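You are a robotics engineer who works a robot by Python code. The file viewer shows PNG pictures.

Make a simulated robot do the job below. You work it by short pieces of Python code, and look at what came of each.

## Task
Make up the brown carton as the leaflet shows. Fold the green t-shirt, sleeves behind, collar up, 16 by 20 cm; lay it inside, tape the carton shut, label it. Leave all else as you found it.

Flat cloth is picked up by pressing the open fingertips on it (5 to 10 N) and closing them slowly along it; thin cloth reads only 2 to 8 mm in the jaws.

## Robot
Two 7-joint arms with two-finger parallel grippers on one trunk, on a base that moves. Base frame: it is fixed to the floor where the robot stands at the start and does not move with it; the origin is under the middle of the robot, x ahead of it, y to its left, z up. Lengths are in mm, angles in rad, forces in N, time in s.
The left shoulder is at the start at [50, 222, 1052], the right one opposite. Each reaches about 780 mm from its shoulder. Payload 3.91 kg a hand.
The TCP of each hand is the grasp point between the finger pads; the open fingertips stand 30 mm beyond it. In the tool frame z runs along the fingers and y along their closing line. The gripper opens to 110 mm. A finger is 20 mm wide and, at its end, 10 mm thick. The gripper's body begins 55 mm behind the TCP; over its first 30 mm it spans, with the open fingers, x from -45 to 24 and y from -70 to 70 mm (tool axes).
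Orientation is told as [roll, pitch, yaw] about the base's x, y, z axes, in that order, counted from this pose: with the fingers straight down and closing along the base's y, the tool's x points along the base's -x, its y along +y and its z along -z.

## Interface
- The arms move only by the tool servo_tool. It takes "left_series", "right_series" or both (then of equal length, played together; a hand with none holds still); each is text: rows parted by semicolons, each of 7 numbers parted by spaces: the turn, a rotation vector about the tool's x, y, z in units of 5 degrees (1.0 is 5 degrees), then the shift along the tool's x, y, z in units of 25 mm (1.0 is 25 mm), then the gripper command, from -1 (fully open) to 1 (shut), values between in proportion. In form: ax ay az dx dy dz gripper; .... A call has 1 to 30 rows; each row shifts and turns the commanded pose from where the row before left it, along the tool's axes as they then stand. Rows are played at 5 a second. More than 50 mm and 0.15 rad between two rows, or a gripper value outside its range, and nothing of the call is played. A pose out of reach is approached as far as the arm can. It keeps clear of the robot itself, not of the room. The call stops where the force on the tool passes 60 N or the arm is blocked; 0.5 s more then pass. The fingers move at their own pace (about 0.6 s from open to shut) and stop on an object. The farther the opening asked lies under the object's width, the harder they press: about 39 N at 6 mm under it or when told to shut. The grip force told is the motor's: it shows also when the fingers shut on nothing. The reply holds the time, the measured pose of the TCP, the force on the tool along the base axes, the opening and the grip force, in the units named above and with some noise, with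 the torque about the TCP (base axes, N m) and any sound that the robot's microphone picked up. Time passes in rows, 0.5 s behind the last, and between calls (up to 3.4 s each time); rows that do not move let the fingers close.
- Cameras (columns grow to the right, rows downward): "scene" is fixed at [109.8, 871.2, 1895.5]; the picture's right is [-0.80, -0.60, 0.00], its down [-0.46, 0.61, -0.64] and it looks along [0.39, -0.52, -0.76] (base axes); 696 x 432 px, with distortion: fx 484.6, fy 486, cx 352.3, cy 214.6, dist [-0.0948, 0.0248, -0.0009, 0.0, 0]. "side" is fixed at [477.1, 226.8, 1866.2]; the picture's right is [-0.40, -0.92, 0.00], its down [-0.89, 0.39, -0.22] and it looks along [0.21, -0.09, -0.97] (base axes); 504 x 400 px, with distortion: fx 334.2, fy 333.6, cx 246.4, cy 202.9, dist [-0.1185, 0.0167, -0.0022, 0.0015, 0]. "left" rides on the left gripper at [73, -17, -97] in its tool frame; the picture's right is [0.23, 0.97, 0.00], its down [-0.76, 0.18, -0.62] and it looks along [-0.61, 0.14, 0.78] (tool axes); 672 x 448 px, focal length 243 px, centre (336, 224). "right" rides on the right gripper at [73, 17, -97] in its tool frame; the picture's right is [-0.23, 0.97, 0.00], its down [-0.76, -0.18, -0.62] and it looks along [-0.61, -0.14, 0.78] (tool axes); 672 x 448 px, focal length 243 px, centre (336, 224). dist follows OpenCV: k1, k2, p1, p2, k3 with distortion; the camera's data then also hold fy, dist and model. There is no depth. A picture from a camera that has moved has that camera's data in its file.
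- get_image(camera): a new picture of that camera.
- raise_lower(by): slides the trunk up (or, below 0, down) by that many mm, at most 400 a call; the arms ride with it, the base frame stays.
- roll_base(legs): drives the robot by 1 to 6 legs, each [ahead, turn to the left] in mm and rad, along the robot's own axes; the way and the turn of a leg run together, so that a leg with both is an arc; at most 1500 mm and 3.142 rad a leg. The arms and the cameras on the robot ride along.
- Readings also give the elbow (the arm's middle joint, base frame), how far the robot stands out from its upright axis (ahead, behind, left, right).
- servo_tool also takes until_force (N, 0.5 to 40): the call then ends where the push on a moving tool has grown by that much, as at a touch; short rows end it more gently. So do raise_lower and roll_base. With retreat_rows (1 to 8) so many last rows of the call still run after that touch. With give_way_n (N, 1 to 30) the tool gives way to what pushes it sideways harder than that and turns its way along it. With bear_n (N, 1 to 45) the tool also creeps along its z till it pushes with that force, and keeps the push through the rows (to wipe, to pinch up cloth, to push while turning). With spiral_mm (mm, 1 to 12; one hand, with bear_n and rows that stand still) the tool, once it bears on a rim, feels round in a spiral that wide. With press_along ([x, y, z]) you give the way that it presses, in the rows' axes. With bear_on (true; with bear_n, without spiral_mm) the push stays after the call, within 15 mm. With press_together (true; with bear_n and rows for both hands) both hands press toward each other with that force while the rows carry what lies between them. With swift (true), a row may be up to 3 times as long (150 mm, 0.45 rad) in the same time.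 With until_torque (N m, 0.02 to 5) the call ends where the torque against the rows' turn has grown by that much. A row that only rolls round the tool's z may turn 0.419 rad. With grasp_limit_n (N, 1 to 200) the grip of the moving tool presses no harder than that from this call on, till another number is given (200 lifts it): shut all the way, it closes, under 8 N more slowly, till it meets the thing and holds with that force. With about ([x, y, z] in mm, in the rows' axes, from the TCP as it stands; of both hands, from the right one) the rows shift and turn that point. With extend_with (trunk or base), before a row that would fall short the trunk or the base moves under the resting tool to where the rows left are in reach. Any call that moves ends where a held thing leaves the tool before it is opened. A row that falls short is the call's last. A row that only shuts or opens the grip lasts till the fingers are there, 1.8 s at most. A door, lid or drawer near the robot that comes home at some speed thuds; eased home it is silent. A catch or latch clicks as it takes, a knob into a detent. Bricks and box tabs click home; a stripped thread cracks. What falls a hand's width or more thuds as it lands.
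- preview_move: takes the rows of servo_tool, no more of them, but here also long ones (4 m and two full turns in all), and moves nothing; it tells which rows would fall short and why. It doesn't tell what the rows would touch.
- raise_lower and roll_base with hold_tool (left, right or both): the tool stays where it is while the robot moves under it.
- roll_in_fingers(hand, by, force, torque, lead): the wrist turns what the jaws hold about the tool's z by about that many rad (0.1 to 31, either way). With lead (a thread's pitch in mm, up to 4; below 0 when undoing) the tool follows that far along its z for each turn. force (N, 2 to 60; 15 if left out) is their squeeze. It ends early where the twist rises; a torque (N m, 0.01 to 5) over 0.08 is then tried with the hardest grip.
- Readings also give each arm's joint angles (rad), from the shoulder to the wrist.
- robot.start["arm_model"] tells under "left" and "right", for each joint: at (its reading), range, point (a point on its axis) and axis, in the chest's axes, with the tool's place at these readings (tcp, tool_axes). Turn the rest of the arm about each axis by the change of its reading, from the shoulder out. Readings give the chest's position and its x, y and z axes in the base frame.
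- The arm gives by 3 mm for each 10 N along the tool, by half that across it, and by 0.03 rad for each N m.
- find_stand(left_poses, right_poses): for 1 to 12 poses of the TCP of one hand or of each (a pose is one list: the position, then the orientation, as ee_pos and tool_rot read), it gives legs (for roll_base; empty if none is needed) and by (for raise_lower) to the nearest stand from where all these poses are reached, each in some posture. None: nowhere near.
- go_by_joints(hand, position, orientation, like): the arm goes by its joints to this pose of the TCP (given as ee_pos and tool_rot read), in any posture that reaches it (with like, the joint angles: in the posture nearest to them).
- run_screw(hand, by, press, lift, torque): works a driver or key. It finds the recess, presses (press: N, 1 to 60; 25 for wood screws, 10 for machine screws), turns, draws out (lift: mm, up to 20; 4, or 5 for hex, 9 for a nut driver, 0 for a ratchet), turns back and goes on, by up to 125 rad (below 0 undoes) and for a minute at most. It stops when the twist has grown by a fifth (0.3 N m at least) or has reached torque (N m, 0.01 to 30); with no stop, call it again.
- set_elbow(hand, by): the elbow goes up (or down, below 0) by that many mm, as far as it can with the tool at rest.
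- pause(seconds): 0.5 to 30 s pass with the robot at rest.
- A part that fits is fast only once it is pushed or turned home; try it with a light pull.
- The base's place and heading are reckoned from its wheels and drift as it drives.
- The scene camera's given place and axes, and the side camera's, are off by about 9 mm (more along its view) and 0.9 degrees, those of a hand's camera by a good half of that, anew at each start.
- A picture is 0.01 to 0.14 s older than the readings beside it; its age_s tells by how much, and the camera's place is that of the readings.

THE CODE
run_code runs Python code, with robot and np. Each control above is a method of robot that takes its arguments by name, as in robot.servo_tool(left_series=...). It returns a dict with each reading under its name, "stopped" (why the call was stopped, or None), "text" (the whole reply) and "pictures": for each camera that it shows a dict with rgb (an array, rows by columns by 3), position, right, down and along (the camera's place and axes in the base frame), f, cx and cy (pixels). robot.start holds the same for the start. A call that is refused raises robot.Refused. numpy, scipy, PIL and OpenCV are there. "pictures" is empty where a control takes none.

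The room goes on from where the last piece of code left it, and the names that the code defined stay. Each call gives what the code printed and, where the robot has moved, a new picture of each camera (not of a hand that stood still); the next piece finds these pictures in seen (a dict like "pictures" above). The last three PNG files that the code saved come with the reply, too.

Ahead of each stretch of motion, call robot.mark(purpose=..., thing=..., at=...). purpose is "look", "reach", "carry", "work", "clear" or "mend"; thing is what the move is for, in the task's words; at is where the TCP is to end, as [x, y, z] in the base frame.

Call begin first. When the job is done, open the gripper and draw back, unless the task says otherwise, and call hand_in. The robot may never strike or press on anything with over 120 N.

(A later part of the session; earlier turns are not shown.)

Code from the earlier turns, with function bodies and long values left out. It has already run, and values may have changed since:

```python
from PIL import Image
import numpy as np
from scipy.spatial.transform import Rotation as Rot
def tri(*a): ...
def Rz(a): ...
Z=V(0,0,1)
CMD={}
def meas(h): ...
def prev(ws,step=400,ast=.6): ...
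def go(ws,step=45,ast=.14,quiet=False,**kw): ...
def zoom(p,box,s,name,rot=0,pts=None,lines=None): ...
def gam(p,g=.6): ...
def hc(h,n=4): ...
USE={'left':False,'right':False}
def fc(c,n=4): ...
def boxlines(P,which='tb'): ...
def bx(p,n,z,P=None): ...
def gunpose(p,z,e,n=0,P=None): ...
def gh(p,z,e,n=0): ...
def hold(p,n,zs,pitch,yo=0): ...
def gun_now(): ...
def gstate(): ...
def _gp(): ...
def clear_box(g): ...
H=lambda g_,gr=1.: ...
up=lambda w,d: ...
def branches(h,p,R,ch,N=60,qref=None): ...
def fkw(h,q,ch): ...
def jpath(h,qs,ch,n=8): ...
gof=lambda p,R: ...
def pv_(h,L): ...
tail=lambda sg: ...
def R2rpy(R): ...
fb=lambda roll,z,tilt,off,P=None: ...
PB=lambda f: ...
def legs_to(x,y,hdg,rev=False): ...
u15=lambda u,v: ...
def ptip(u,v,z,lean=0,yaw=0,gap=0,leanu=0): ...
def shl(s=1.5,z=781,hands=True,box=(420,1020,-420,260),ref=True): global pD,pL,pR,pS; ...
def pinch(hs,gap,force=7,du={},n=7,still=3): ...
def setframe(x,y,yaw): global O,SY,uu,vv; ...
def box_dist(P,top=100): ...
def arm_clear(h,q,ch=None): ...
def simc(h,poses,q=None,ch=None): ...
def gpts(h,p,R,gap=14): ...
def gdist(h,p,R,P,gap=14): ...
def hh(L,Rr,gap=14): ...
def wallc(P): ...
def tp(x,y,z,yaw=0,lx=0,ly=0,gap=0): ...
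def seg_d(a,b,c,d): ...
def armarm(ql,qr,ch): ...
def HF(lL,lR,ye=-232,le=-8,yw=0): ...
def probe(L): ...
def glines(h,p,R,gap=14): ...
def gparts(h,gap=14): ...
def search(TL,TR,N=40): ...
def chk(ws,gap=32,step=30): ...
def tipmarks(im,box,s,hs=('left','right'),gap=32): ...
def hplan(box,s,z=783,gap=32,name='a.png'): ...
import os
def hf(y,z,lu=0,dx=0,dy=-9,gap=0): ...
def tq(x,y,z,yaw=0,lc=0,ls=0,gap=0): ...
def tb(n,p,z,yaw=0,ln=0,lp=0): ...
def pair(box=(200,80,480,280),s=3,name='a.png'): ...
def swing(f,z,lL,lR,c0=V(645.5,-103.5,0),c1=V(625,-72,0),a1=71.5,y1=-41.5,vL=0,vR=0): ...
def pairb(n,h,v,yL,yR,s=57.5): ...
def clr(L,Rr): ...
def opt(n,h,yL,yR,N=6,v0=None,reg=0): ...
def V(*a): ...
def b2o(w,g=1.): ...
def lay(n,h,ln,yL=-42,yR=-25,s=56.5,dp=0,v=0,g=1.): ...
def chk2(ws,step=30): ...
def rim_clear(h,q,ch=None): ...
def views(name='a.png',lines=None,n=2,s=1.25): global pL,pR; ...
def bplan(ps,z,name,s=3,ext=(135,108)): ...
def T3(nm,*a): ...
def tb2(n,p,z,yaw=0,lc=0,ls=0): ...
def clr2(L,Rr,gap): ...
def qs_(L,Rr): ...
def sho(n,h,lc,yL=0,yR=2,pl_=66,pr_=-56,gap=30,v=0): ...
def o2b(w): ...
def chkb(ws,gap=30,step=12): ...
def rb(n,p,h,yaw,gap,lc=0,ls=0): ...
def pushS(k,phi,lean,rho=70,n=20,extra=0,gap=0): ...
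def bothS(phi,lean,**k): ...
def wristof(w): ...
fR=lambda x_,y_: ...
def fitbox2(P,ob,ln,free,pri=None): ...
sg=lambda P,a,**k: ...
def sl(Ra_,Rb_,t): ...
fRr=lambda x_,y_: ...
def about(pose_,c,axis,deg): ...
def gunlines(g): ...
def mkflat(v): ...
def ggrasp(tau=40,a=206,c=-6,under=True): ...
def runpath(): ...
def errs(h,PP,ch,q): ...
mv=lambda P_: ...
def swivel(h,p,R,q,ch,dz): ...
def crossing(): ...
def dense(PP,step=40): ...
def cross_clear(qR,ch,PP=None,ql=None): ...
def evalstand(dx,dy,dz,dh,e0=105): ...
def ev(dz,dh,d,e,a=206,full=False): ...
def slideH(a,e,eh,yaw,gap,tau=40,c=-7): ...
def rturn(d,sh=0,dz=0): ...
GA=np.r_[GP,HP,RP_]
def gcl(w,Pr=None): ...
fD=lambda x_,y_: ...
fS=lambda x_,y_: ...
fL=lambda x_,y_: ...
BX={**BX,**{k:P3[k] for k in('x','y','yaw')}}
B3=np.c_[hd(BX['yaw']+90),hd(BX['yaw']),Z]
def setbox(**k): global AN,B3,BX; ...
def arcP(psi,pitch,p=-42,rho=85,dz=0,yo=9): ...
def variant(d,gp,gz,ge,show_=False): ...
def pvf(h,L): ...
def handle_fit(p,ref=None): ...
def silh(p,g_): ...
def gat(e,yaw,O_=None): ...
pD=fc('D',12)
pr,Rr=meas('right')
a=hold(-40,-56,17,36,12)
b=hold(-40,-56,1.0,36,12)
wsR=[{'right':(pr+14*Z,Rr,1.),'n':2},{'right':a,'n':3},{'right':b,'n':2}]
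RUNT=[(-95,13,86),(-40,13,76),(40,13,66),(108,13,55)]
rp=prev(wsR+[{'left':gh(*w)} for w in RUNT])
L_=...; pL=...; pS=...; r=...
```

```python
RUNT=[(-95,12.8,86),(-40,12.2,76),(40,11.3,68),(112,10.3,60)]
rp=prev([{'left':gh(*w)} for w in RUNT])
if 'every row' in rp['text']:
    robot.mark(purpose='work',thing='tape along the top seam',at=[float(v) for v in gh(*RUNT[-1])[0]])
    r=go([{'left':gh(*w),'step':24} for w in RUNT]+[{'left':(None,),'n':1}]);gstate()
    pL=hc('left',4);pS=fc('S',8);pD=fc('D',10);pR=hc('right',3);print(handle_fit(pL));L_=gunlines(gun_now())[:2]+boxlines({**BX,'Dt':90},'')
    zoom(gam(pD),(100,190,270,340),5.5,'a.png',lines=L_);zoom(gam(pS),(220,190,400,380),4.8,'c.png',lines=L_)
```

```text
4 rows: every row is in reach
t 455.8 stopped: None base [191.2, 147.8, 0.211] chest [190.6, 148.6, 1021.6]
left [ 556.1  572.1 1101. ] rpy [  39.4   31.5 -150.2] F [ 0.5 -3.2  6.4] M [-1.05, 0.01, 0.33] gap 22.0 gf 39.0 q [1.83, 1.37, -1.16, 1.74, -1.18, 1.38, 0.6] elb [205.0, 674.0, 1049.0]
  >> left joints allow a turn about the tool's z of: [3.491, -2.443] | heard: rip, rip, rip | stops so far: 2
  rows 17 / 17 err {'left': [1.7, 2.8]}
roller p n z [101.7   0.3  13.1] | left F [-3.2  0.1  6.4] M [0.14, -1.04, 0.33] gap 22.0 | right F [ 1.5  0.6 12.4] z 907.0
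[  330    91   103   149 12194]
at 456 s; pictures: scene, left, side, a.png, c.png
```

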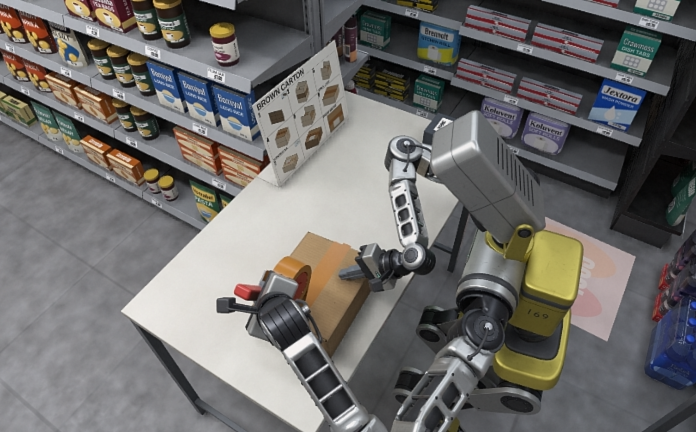

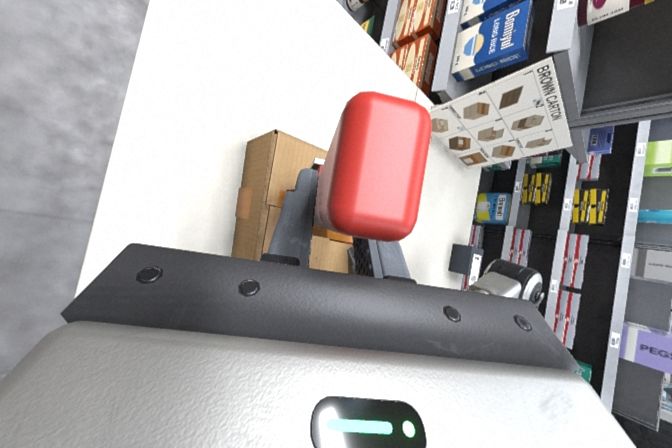

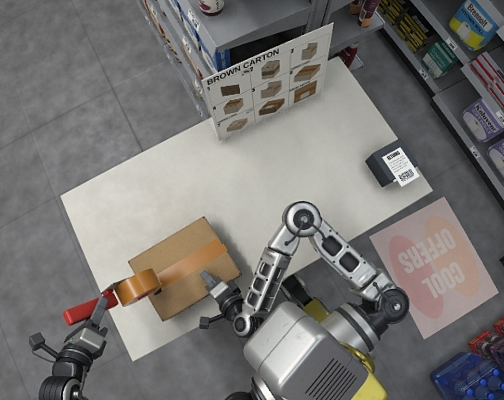

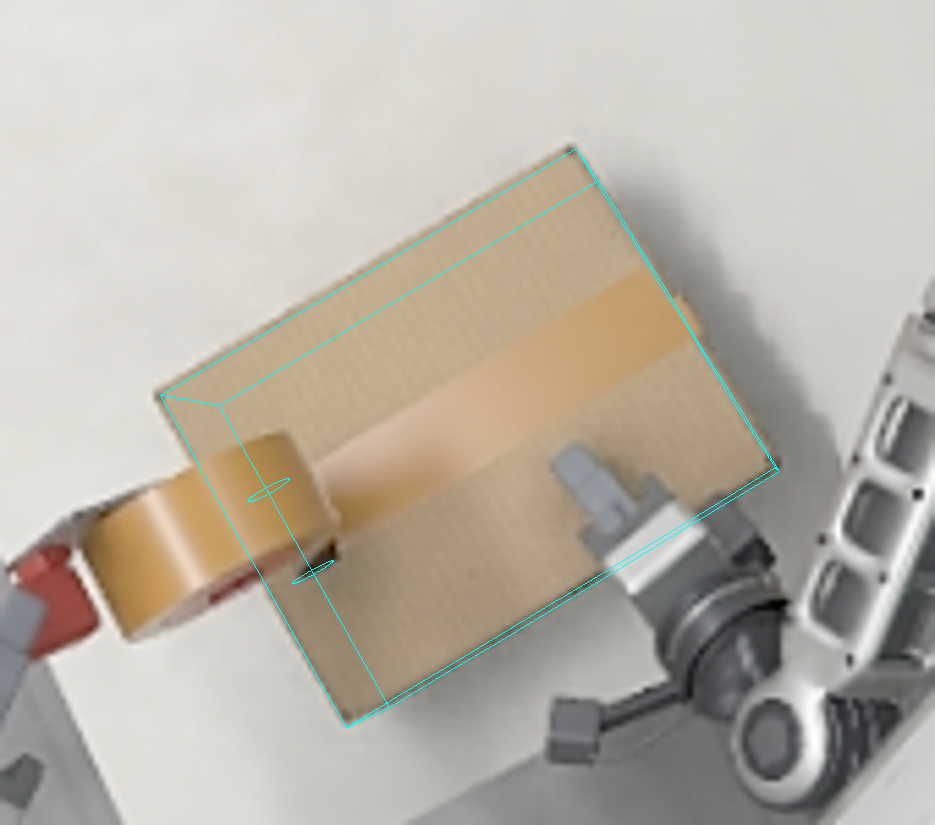

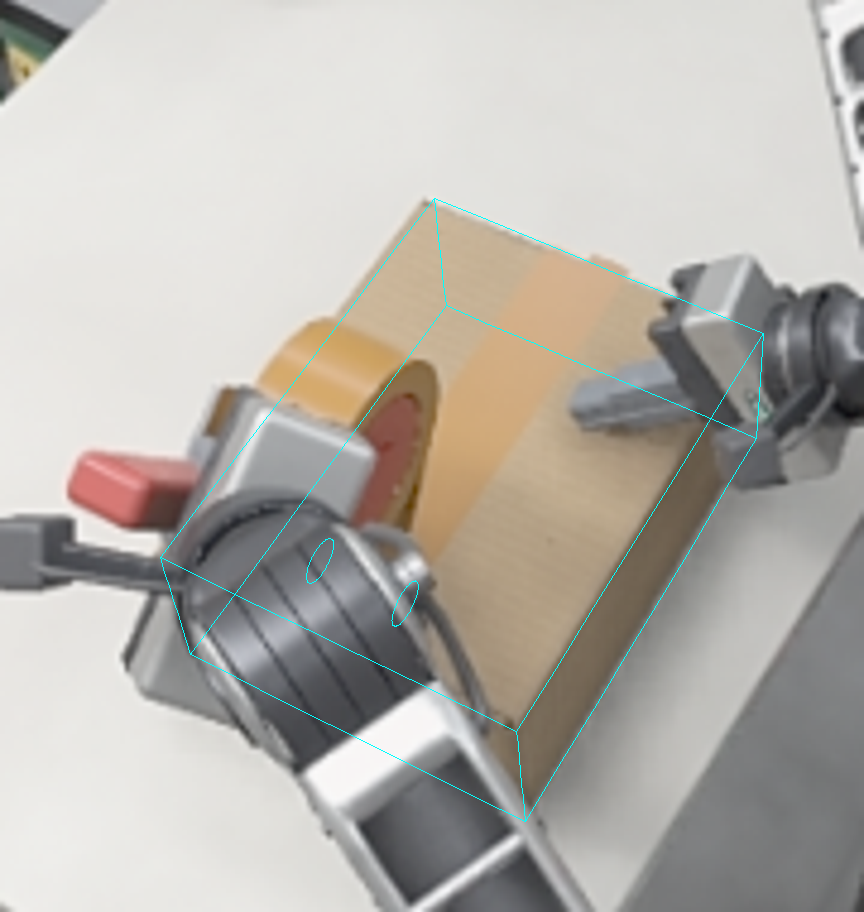

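```python
pS=fc('S',16);pD=fc('D',24)
zS=(330,230,370,262);zD=(205,228,245,262)
zoom(pS,zS,22,'a.png');zoom(pD,zD,22,'b.png')
for uv_s,uv_d in(((343.2,243.2),(223.2,243.2)),((350.6,246.2),(227.6,250.5))):
    X,e=tri((pS,uv_s),(pD,uv_d));print(((X-bx(0,0,0))@B3).round(1),e)
```

```text
[-136.3    3.4   -3.2] [0.3, 0.3]
[-135.8  -20.7   -1.2] [1.9, 1.9]
at 456 s; pictures: a.png, b.png
```

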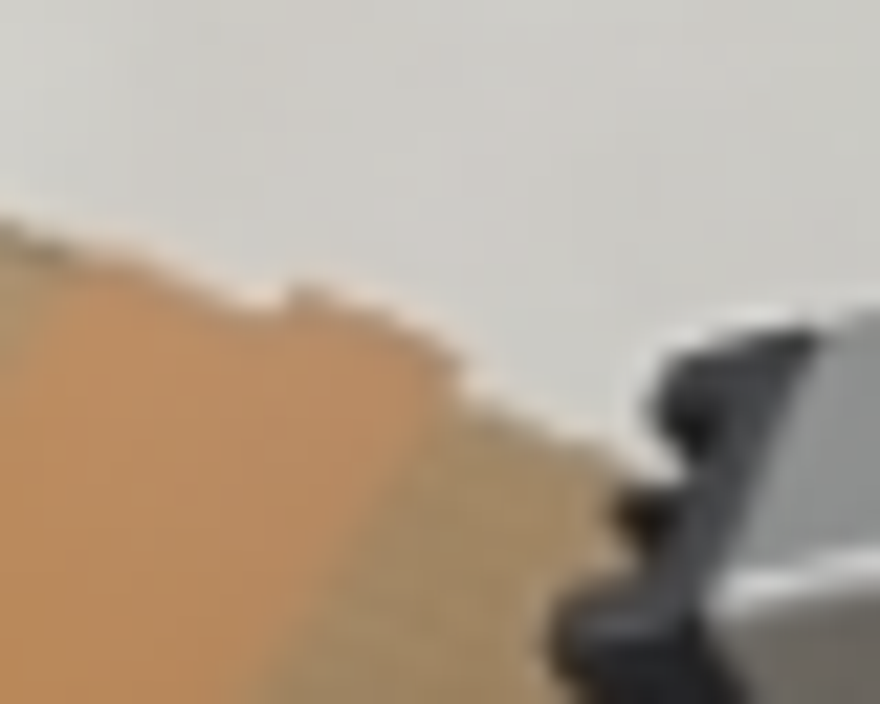

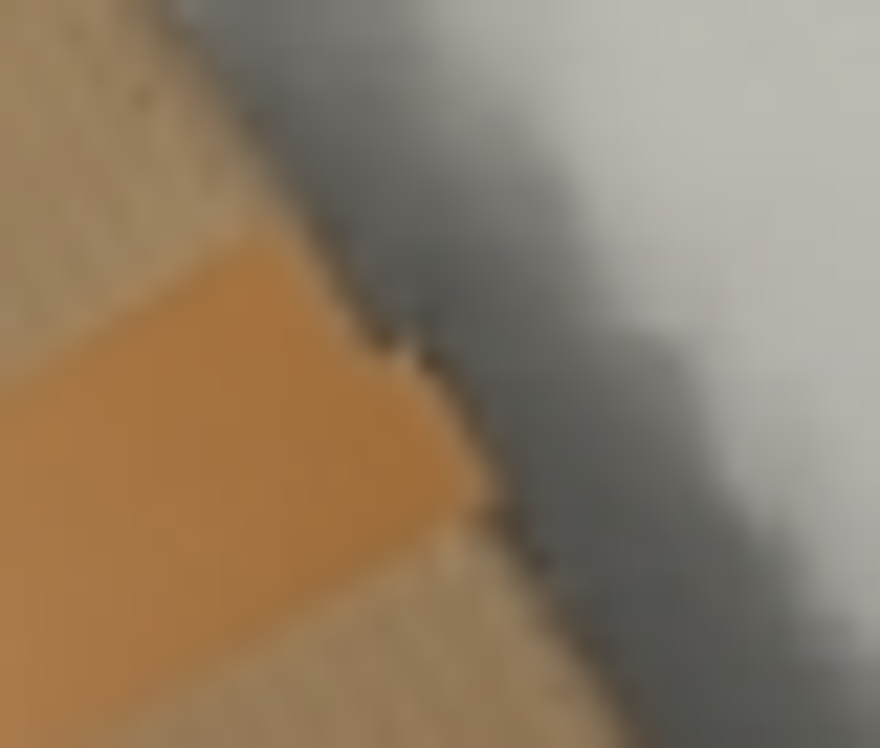

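```python
CORN=[(126,11,57),(139,12.5,51),(151,14,42),(155,4,32),(152,-7,26),(139.5,-12,24)]
print([round(clear_box(gunpose(*w)),1) for w in CORN+[(143,-40,24)]])
rp=prev([{'left':gh(*w)} for w in CORN+[(139.5,-40,24),(160,-48,28),(162,-48,34,-46)]])
if 'every row' in rp['text']:
    robot.mark(purpose='work',thing='tape over the left edge',at=[float(v) for v in gh(*CORN[-1])[0]])
    r=go([{'left':gh(*w),'step':20} for w in CORN[:-1]]+[{'left':gh(*CORN[-1]),'n':3},{'left':(None,),'n':2}]);gstate()
    pL=hc('left',4);pS=fc('S',8);pD=fc('D',10);print(handle_fit(pL));L_=gunlines(gun_now())[:2]+boxlines({**BX,'Dt':90},'')
    zoom(gam(pD),(70,200,250,350),5,'a.png',lines=L_);zoom(gam(pS),(190,210,400,400),4.5,'c.png',lines=L_)
```

```text
[np.float64(-3.7), np.float64(1.5), np.float64(5.8), np.float64(4.2), np.float64(1.1), np.float64(-11.4), np.float64(-7.9)]
9 rows: every row is in reach
t 459.3 stopped: None base [191.2, 147.8, 0.211] chest [191.0, 149.5, 1021.7]
left [540.  711.9 982.2] rpy [  69.9   15.2 -136.7] F [-0.5 10.5 -1.7] M [1.33, 0.66, 0.51] gap 22.0 gf 39.6 q [1.4, 1.53, -1.31, 1.24, -0.42, 1.28, -0.08] elb [164.0, 674.0, 1020.9]
  >> left joints allow a turn about the tool's z of: [2.793, -2.967] | heard: rip, rip | stops so far: 2
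  rows 17 / 17 err {'left': [11.5, 1.5]}
roller p n z [147.3   3.7 -25.5] | left F [10.5  0.8 -1.7] M [0.5, 1.4, 0.51] gap 22.0 | right F [-2.5  0.5 13. ] z 906.8
[  344    91    90   148 10732]
at 459 s; pictures: scene, left, side, a.png, c.png
```

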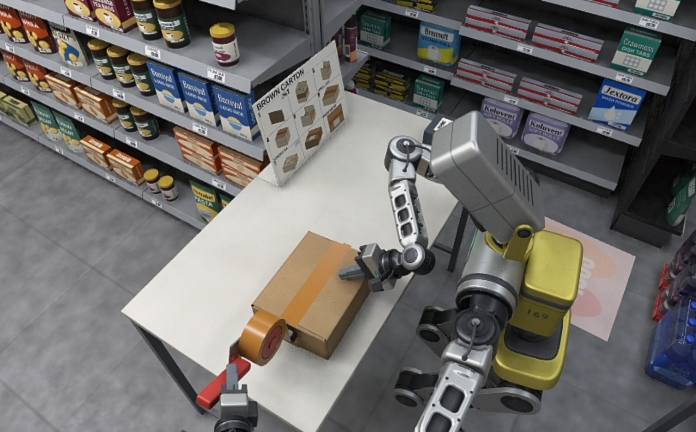

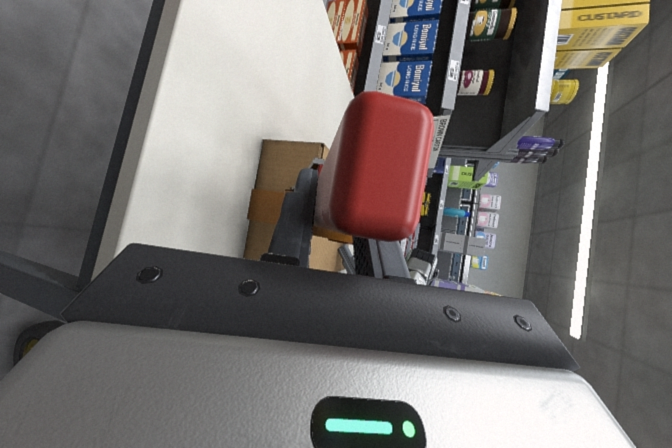

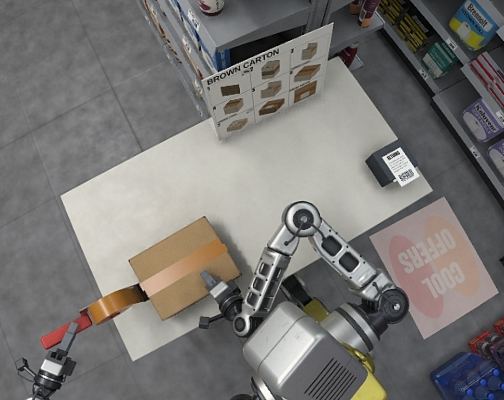

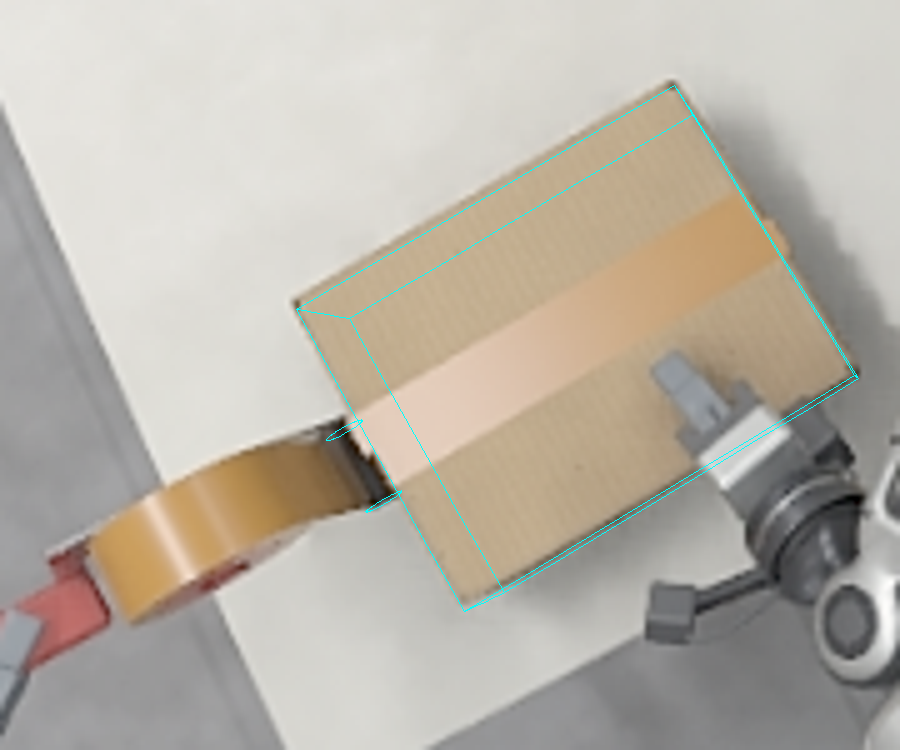

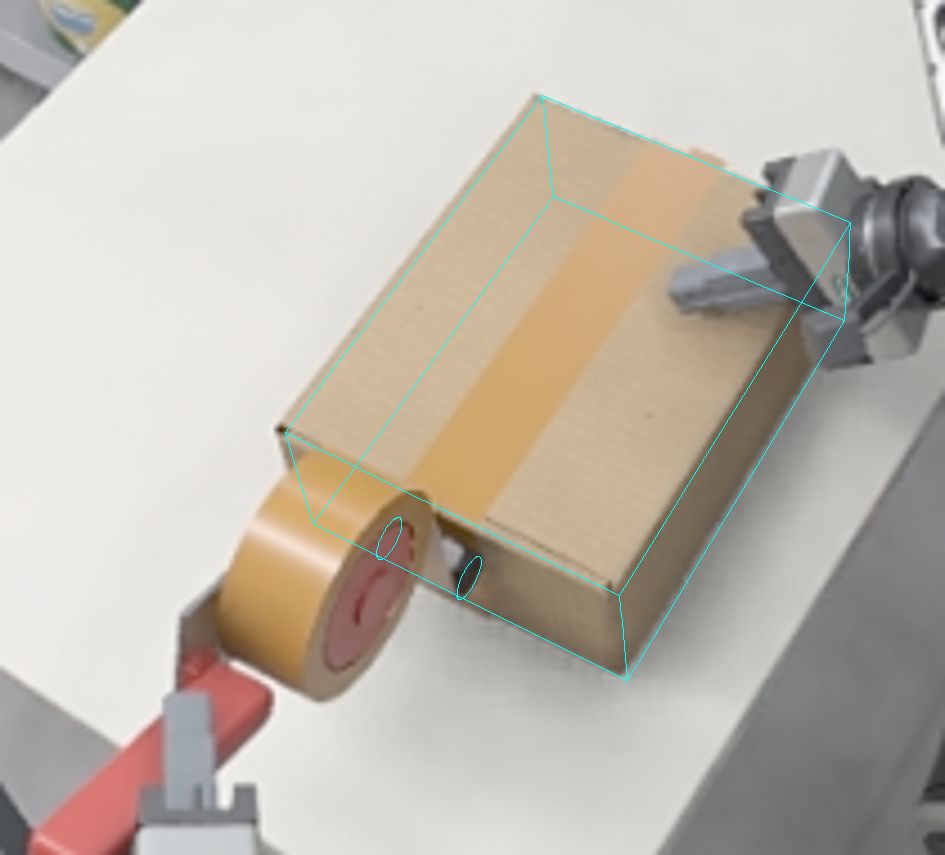

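```python
pl,Rl=meas('left');cl=CMD['left']
print(((pl-cl[0])@B3).round(1),np.degrees(Rot.from_matrix(Rl@cl[1].T).as_rotvec())@B3)
print(r['text'])
r2=robot.preview_move(left_series='0 0 0 0 0 0 1');print(r2['text'],[k for k in r2 if k not in('pictures',)])
pS=fc('S',16);pD=fc('D',20);g=gun_now()
wl=[[bx(132,n_,0),bx(132,n_,-100)] for n_ in(-24,24)]+[[bx(132,-100,z_),bx(132,100,z_)] for z_ in(0,-50,-100)]
zoom(gam(pS,.7),(265,305,320,355),16,'a.png',lines=gunlines(g)[:2]+wl);zoom(gam(pS,.7),(265,305,320,355),16,'b.png');zoom(gam(pD,.7),(120,270,170,315),16,'c.png',lines=gunlines(g)[:2]+wl[2:3])
```

```text
[  5.4  -0.1 -10.2] [-0.1  1.   1.1]
time: 459.3
left_ee_pos: [540.0, 711.9, 982.2]
left_tool_rot: [1.22, 0.265, -2.386]
left_force: [-0.5, 10.5, -1.7]
left_mean force: [-0.27, 10.12, -2.19]
left_moment: [1.33, 0.66, 0.51]
left_finger_gap: 22.0
left_finger_force: 39.6
left_joint angles: [1.405, 1.529, -1.312, 1.237, -0.422, 1.276, -0.077]
left_elbow: [164.0, 674.0, 1020.9]
right_ee_pos: [529.5, 327.0, 906.8]
right_tool_rot: [0.965, 0.119, -1.292]
right_force: [0.8, -2.4, 13.0]
right_mean force: [0.85, -2.63, 12.94]
right_moment: [-0.23, -0.59, -0.05]
right_finger_gap: 0.0
right_finger_force: 30.5
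right_joint angles: [1.721, -0.094, -1.682, 2.03, -2.386, 1.777, 0.517]
right_elbow: [562.0, 50.0, 1064.0]
left joints allow a turn about the tool's z of: [2.793, -2.967]
trunk travel left (down, up): [-263.0, 219.0]
robot x, y, heading: [191.2, 147.8, 0.211]
stands out: [480.0, 290.0, 680.0, 290.0]
chest position: [191.0, 149.5, 1021.7]
chest axes: [[0.9782, 0.2078, 0.0007], [-0.2078, 0.9782, -0.0004], [-0.0008, 0.0002, 1.0]]
heard: rip, rip
stops so far: 2
every row is in reach ['stopped', 'text', 'every row is in reach']
at 459 s; pictures: scene, side, a.png, b.png, c.png
```

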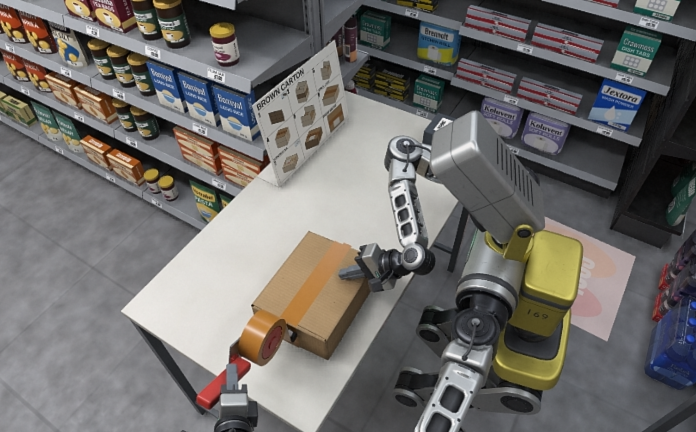

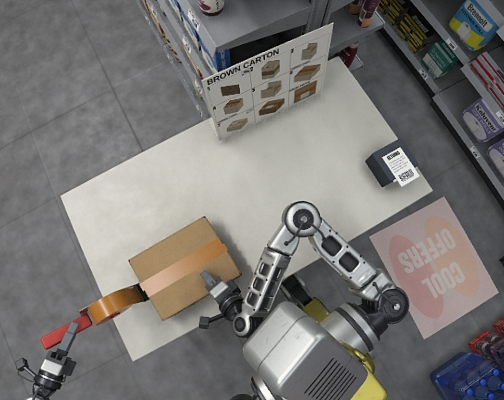

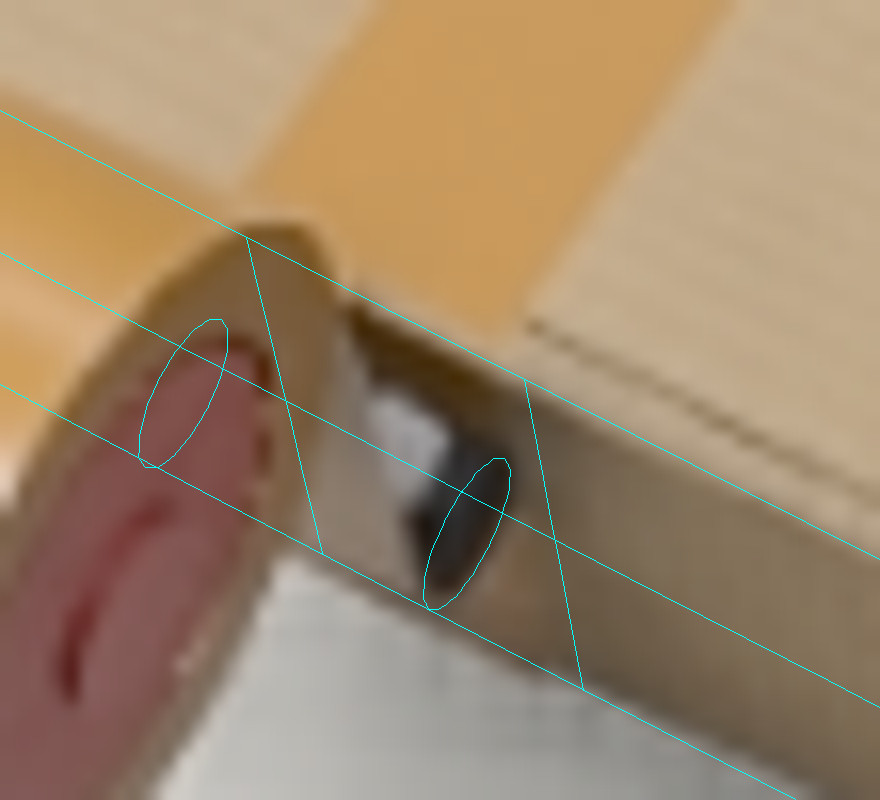

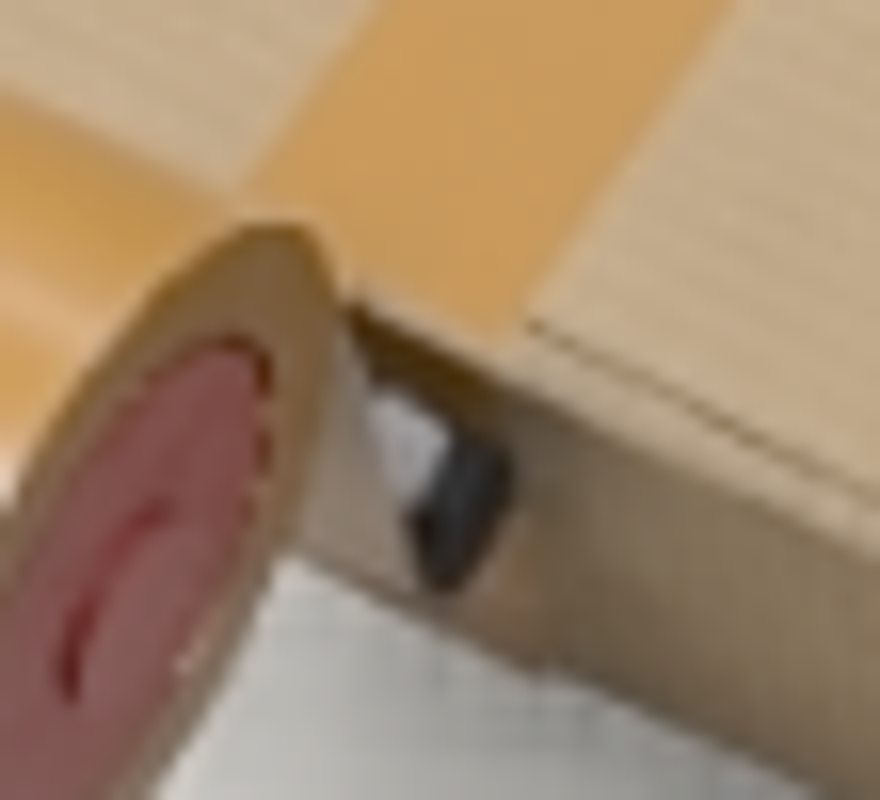

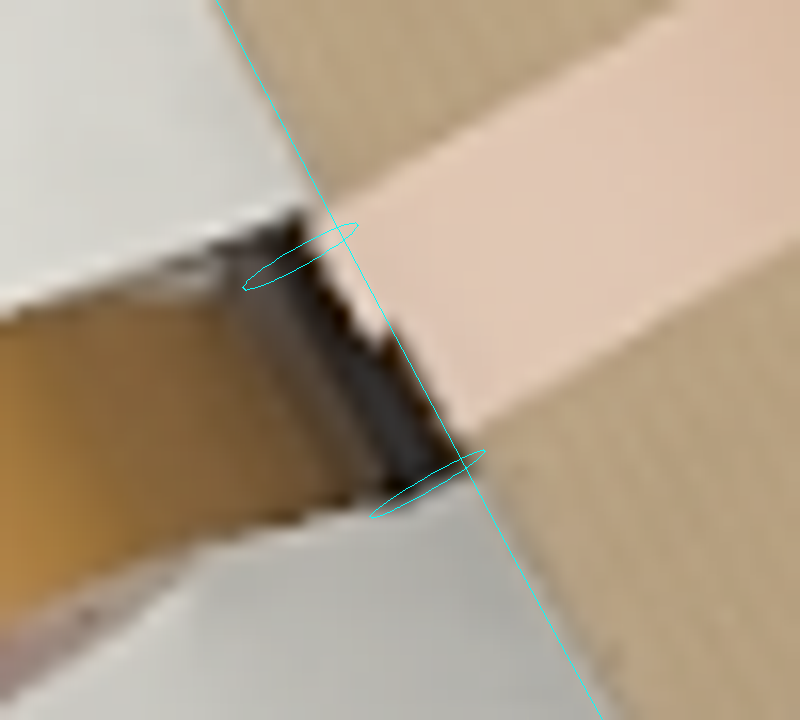

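```python
robot.mark(purpose='work',thing='tape down the left end wall',at=[float(v) for v in gh(140.5,-36,24)[0]])
r=go([{'left':gh(140.5,-37,24,-1),'n':4},{'left':(None,),'n':1}],quiet=True);gstate();print(r['text'][-40:])
def ghz(p,z,e,n,psi):
    g_=gunpose(p,z,e,n);return H((g_[0],Rz(psi)@g_[1]))
CUT=[ghz(152,-38,28,-3,0),ghz(160,-42,36,-14,-3),ghz(163,-43,44,-32,-7),ghz(165,-43,48,-52,-10)]
print([round(clear_box(gof(*w[:2])),1) for w in CUT])
t=pvf('left',CUT);print(t)
if 'every row' in t:
    robot.mark(purpose='work',thing='cut the tape',at=[float(v) for v in CUT[-1][0]])
    r=go([{'left':w,'step':22} for w in CUT]);gstate()
pL=hc('left',4);pS=fc('S',10);pD=fc('D',10);print(handle_fit(pL))
wl=[[bx(132,n_,0),bx(132,n_,-100)] for n_ in(-24,24)]+[[bx(132,-100,z_),bx(132,100,z_)] for z_ in(0,-50,-100)]
zoom(gam(pS,.8),(235,285,345,385),8.5,'a.png',lines=wl);zoom(gam(pD),(70,200,250,350),5,'b.png');zoom(gam(pL,.7),(130,60,400,300),3.5,'c.png')
```

```text
roller p n z [147.4   1.8 -50.5] | left F [ 7.9  1.  -1.5] M [0.41, 1.29, 0.48] gap 22.0 | right F [-2.3  0.6 13. ] z 906.8
0.0001, 1.0]]
heard: rip
stops so far: 2
[np.float64(1.2), np.float64(7.8), np.float64(9.4), np.float64(10.4)]
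4 rows: every row is in reach
t 462.2 stopped: None base [191.2, 147.8, 0.211] chest [191.1, 149.0, 1021.6]
left [ 515.5  663.3 1018.6] rpy [  49.8   26.8 -154.9] F [-0.4  0.8 -5.4] M [0.12, 0.17, 0.3] gap 21.7 gf 39.3 q [1.52, 1.57, -1.17, 1.48, -0.79, 1.4, -0.0] elb [152.0, 672.0, 1029.0]
  >> left joints allow a turn about the tool's z of: [2.967, -2.967] | heard: snap, rip | stops so far: 2
  rows 6 / 6 err {'left': [9.1, 1.0]}
roller p n z [162.1 -51.9 -50. ] | left F [ 0.8 -0.3 -5.4] M [0.15, 0.14, 0.3] gap 21.7 | right F [-1.4  0.5 12.9] z 906.8
[  333    91   101   149 11974]
at 462 s; pictures: scene, left, side, a.png, b.png, c.png
```

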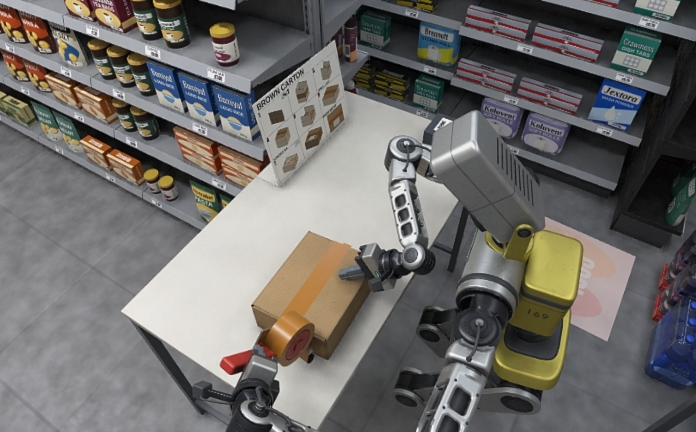

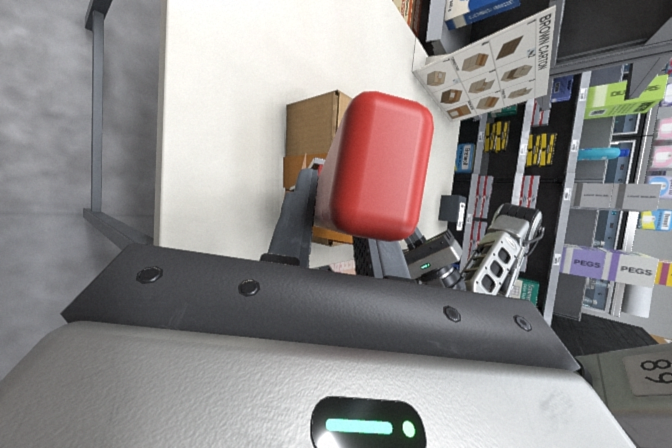

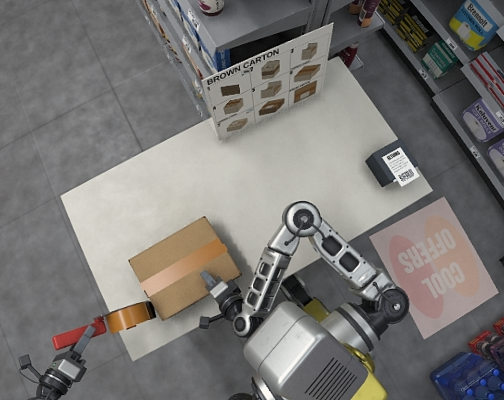

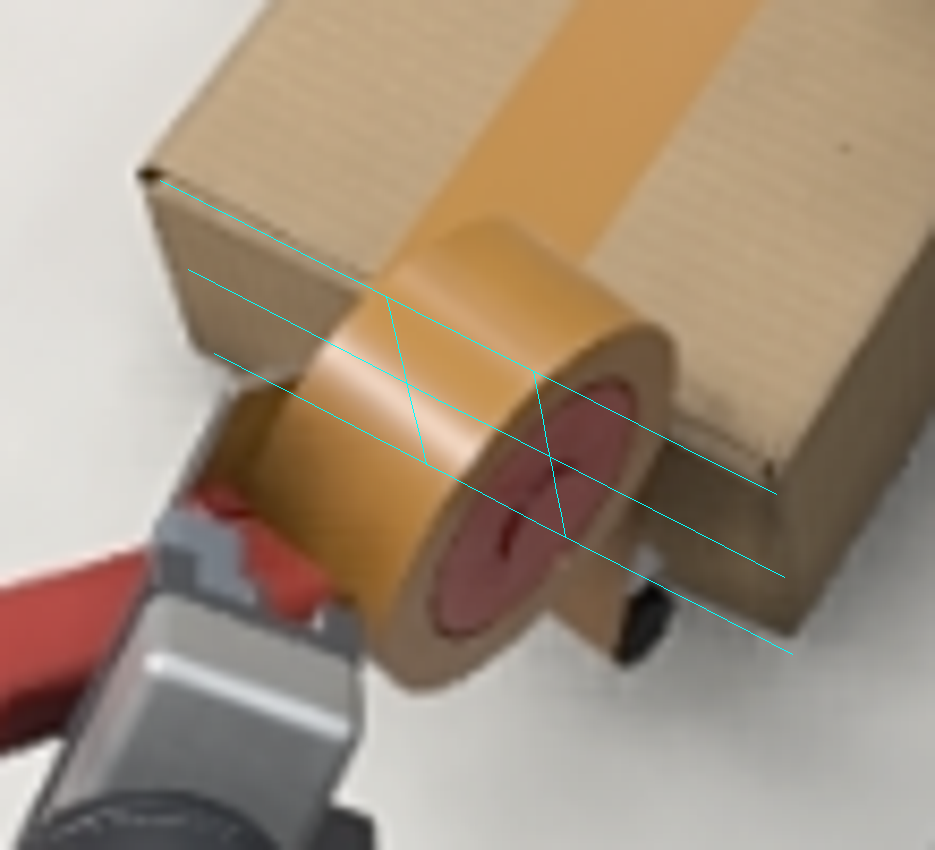

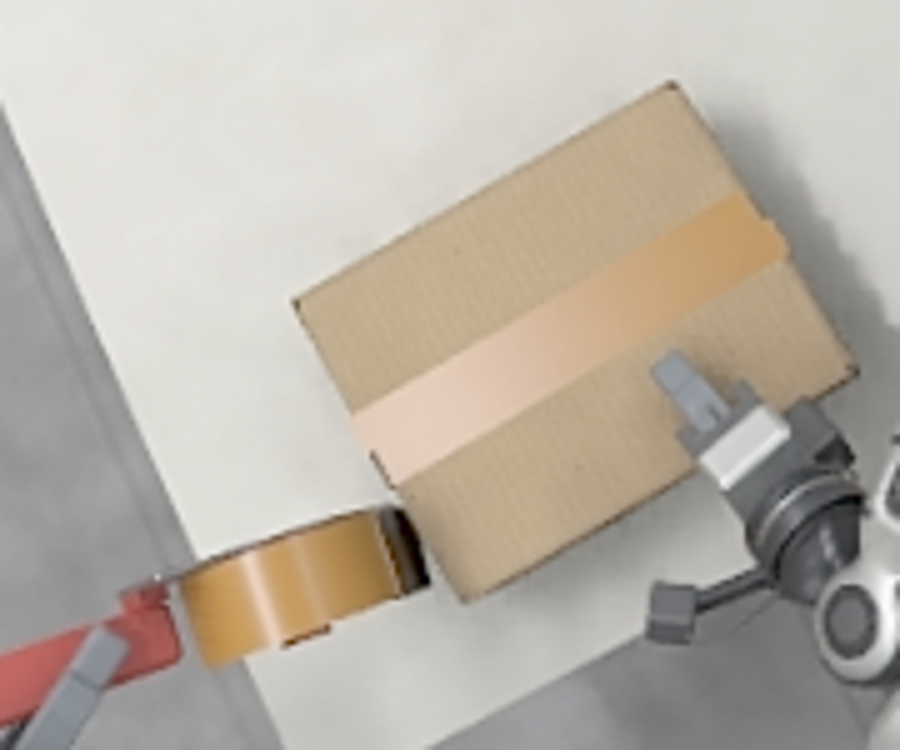

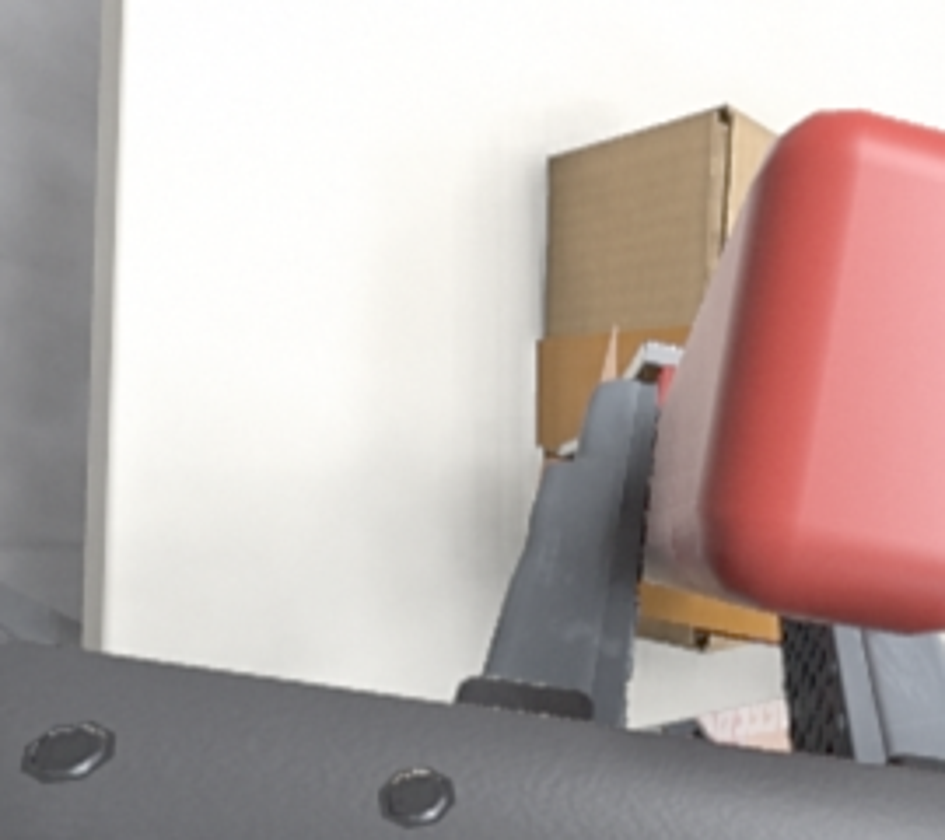

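```python
pL=hc('left',16);pD=fc('D',24);g=gun_now()
fr=g[0]+g[1]@V(-9,6,0)
span=[bx(132.5,26,-53),fr+24*g[1][:,2],fr-24*g[1][:,2],bx(132.5,-22,-53),bx(132.5,26,-53)]
zoom(gam(pL,.7),(270,135,340,205),13,'a.png');zoom(gam(pL,.7),(270,135,340,205),13,'b.png',lines=[span]+wl)
Image.fromarray(np.hstack([(zoom(gam(pD,.7),(130,275,170,325),14,'t.png',lines=L),np.array(Image.open('t.png')))[1] for L in(None,[span])])).save('c.png');os.remove('t.png')
```

```text
at 462 s; pictures: a.png, b.png, c.png
```

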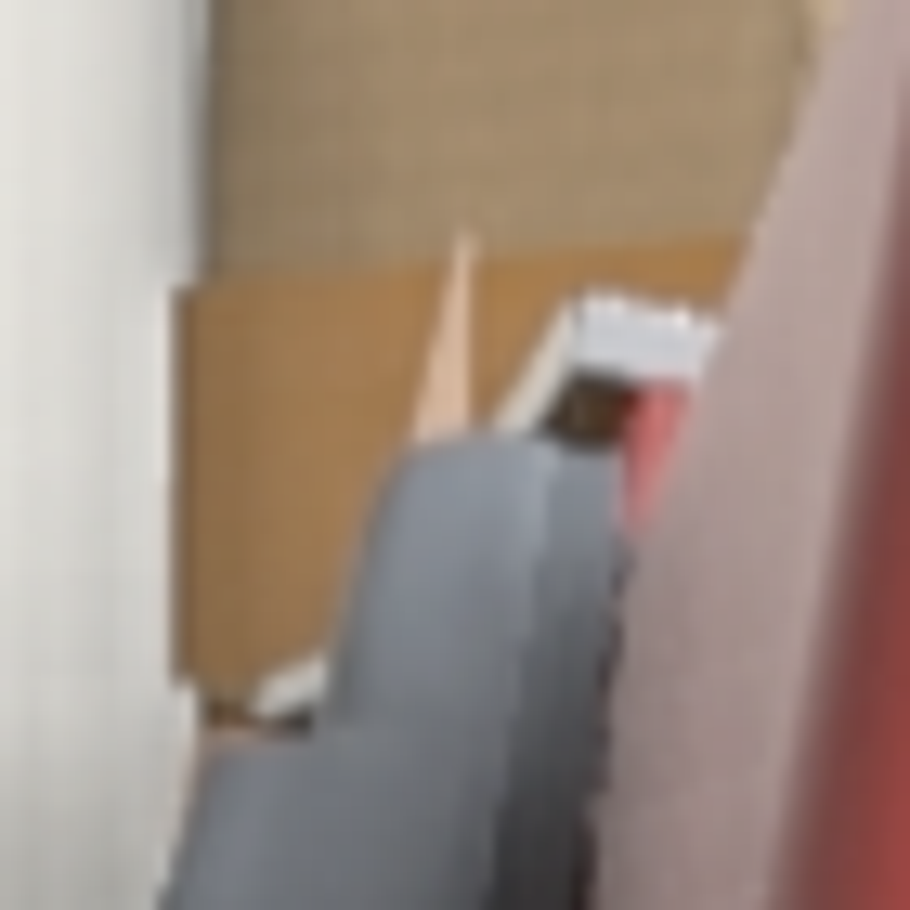

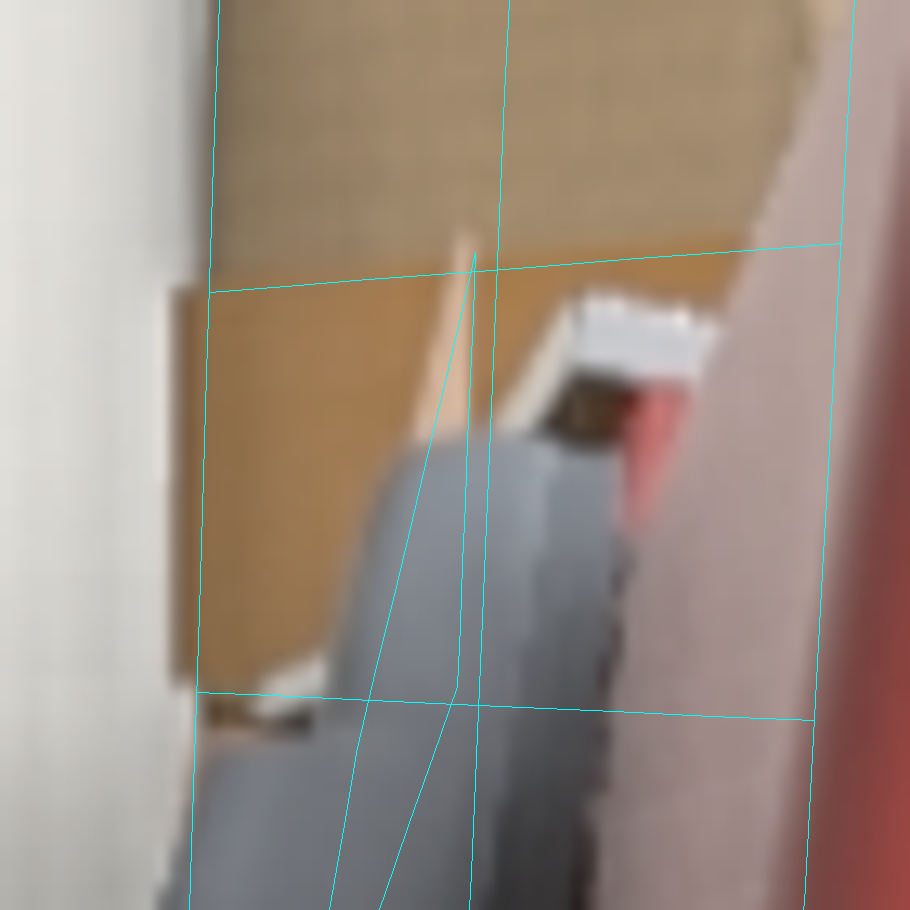

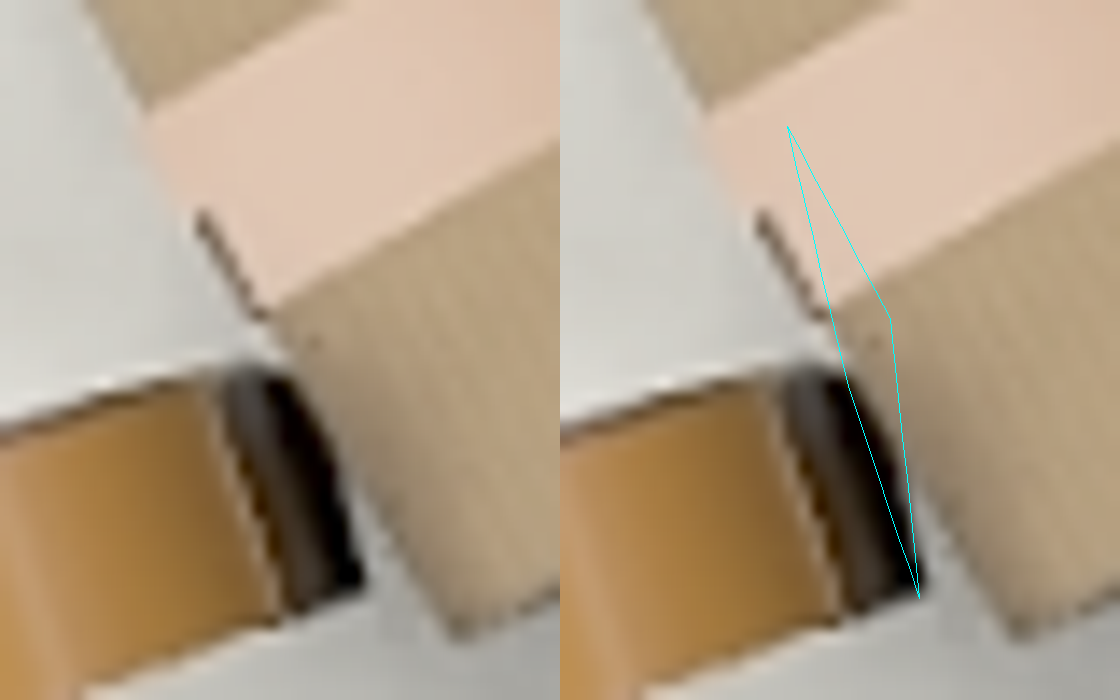

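```python
USE['left']=False;pl,Rl=meas('left');g=gun_now();print(((g[0]-bx(0,0,0))@B3).round(1))
W1=ghz(190,-46,54,-42,-8)
t=pvf('left',[W1]);print(t)
robot.mark(purpose='clear',thing='tape gun off the wall',at=[float(v) for v in W1[0]])
if 'every row' in t: r=go([{'left':W1,'n':3}]);gstate()
pL=hc('left',8);pS=fc('S',10);pD=fc('D',12);print(handle_fit(pL))
zoom(gam(pS,.8),(235,285,345,385),8.5,'a.png');zoom(gam(pD),(100,250,190,340),9,'b.png');zoom(gam(pL,.7),(250,110,370,230),7,'c.png')
```

```text
[162.1 -51.9 -50. ]
1 rows: every row is in reach
t 463.7 stopped: None base [191.2, 147.8, 0.211] chest [191.1, 149.0, 1021.6]
left [ 517.8  668.5 1035.9] rpy [  42.4   30.  -156.7] F [-0.6  1.1 -2.7] M [0.38, 0.26, 0.11] gap 21.7 gf 39.2 q [1.57, 1.54, -1.11, 1.5, -0.94, 1.44, 0.06] elb [158.0, 673.0, 1030.0]
  >> left joints allow a turn about the tool's z of: [2.967, -2.793] | stops so far: 2
  rows 3 / 3 err {'left': [0.7, 0.3]}
roller p n z [190.9 -41.7 -47.1] | left F [ 1.2 -0.5 -2.7] M [0.21, 0.41, 0.11] gap 21.7 | right F [-1.2  0.7 12.7] z 906.9
[  332    91   102   149 12090]
at 464 s; pictures: scene, left, side, a.png, b.png, c.png
```

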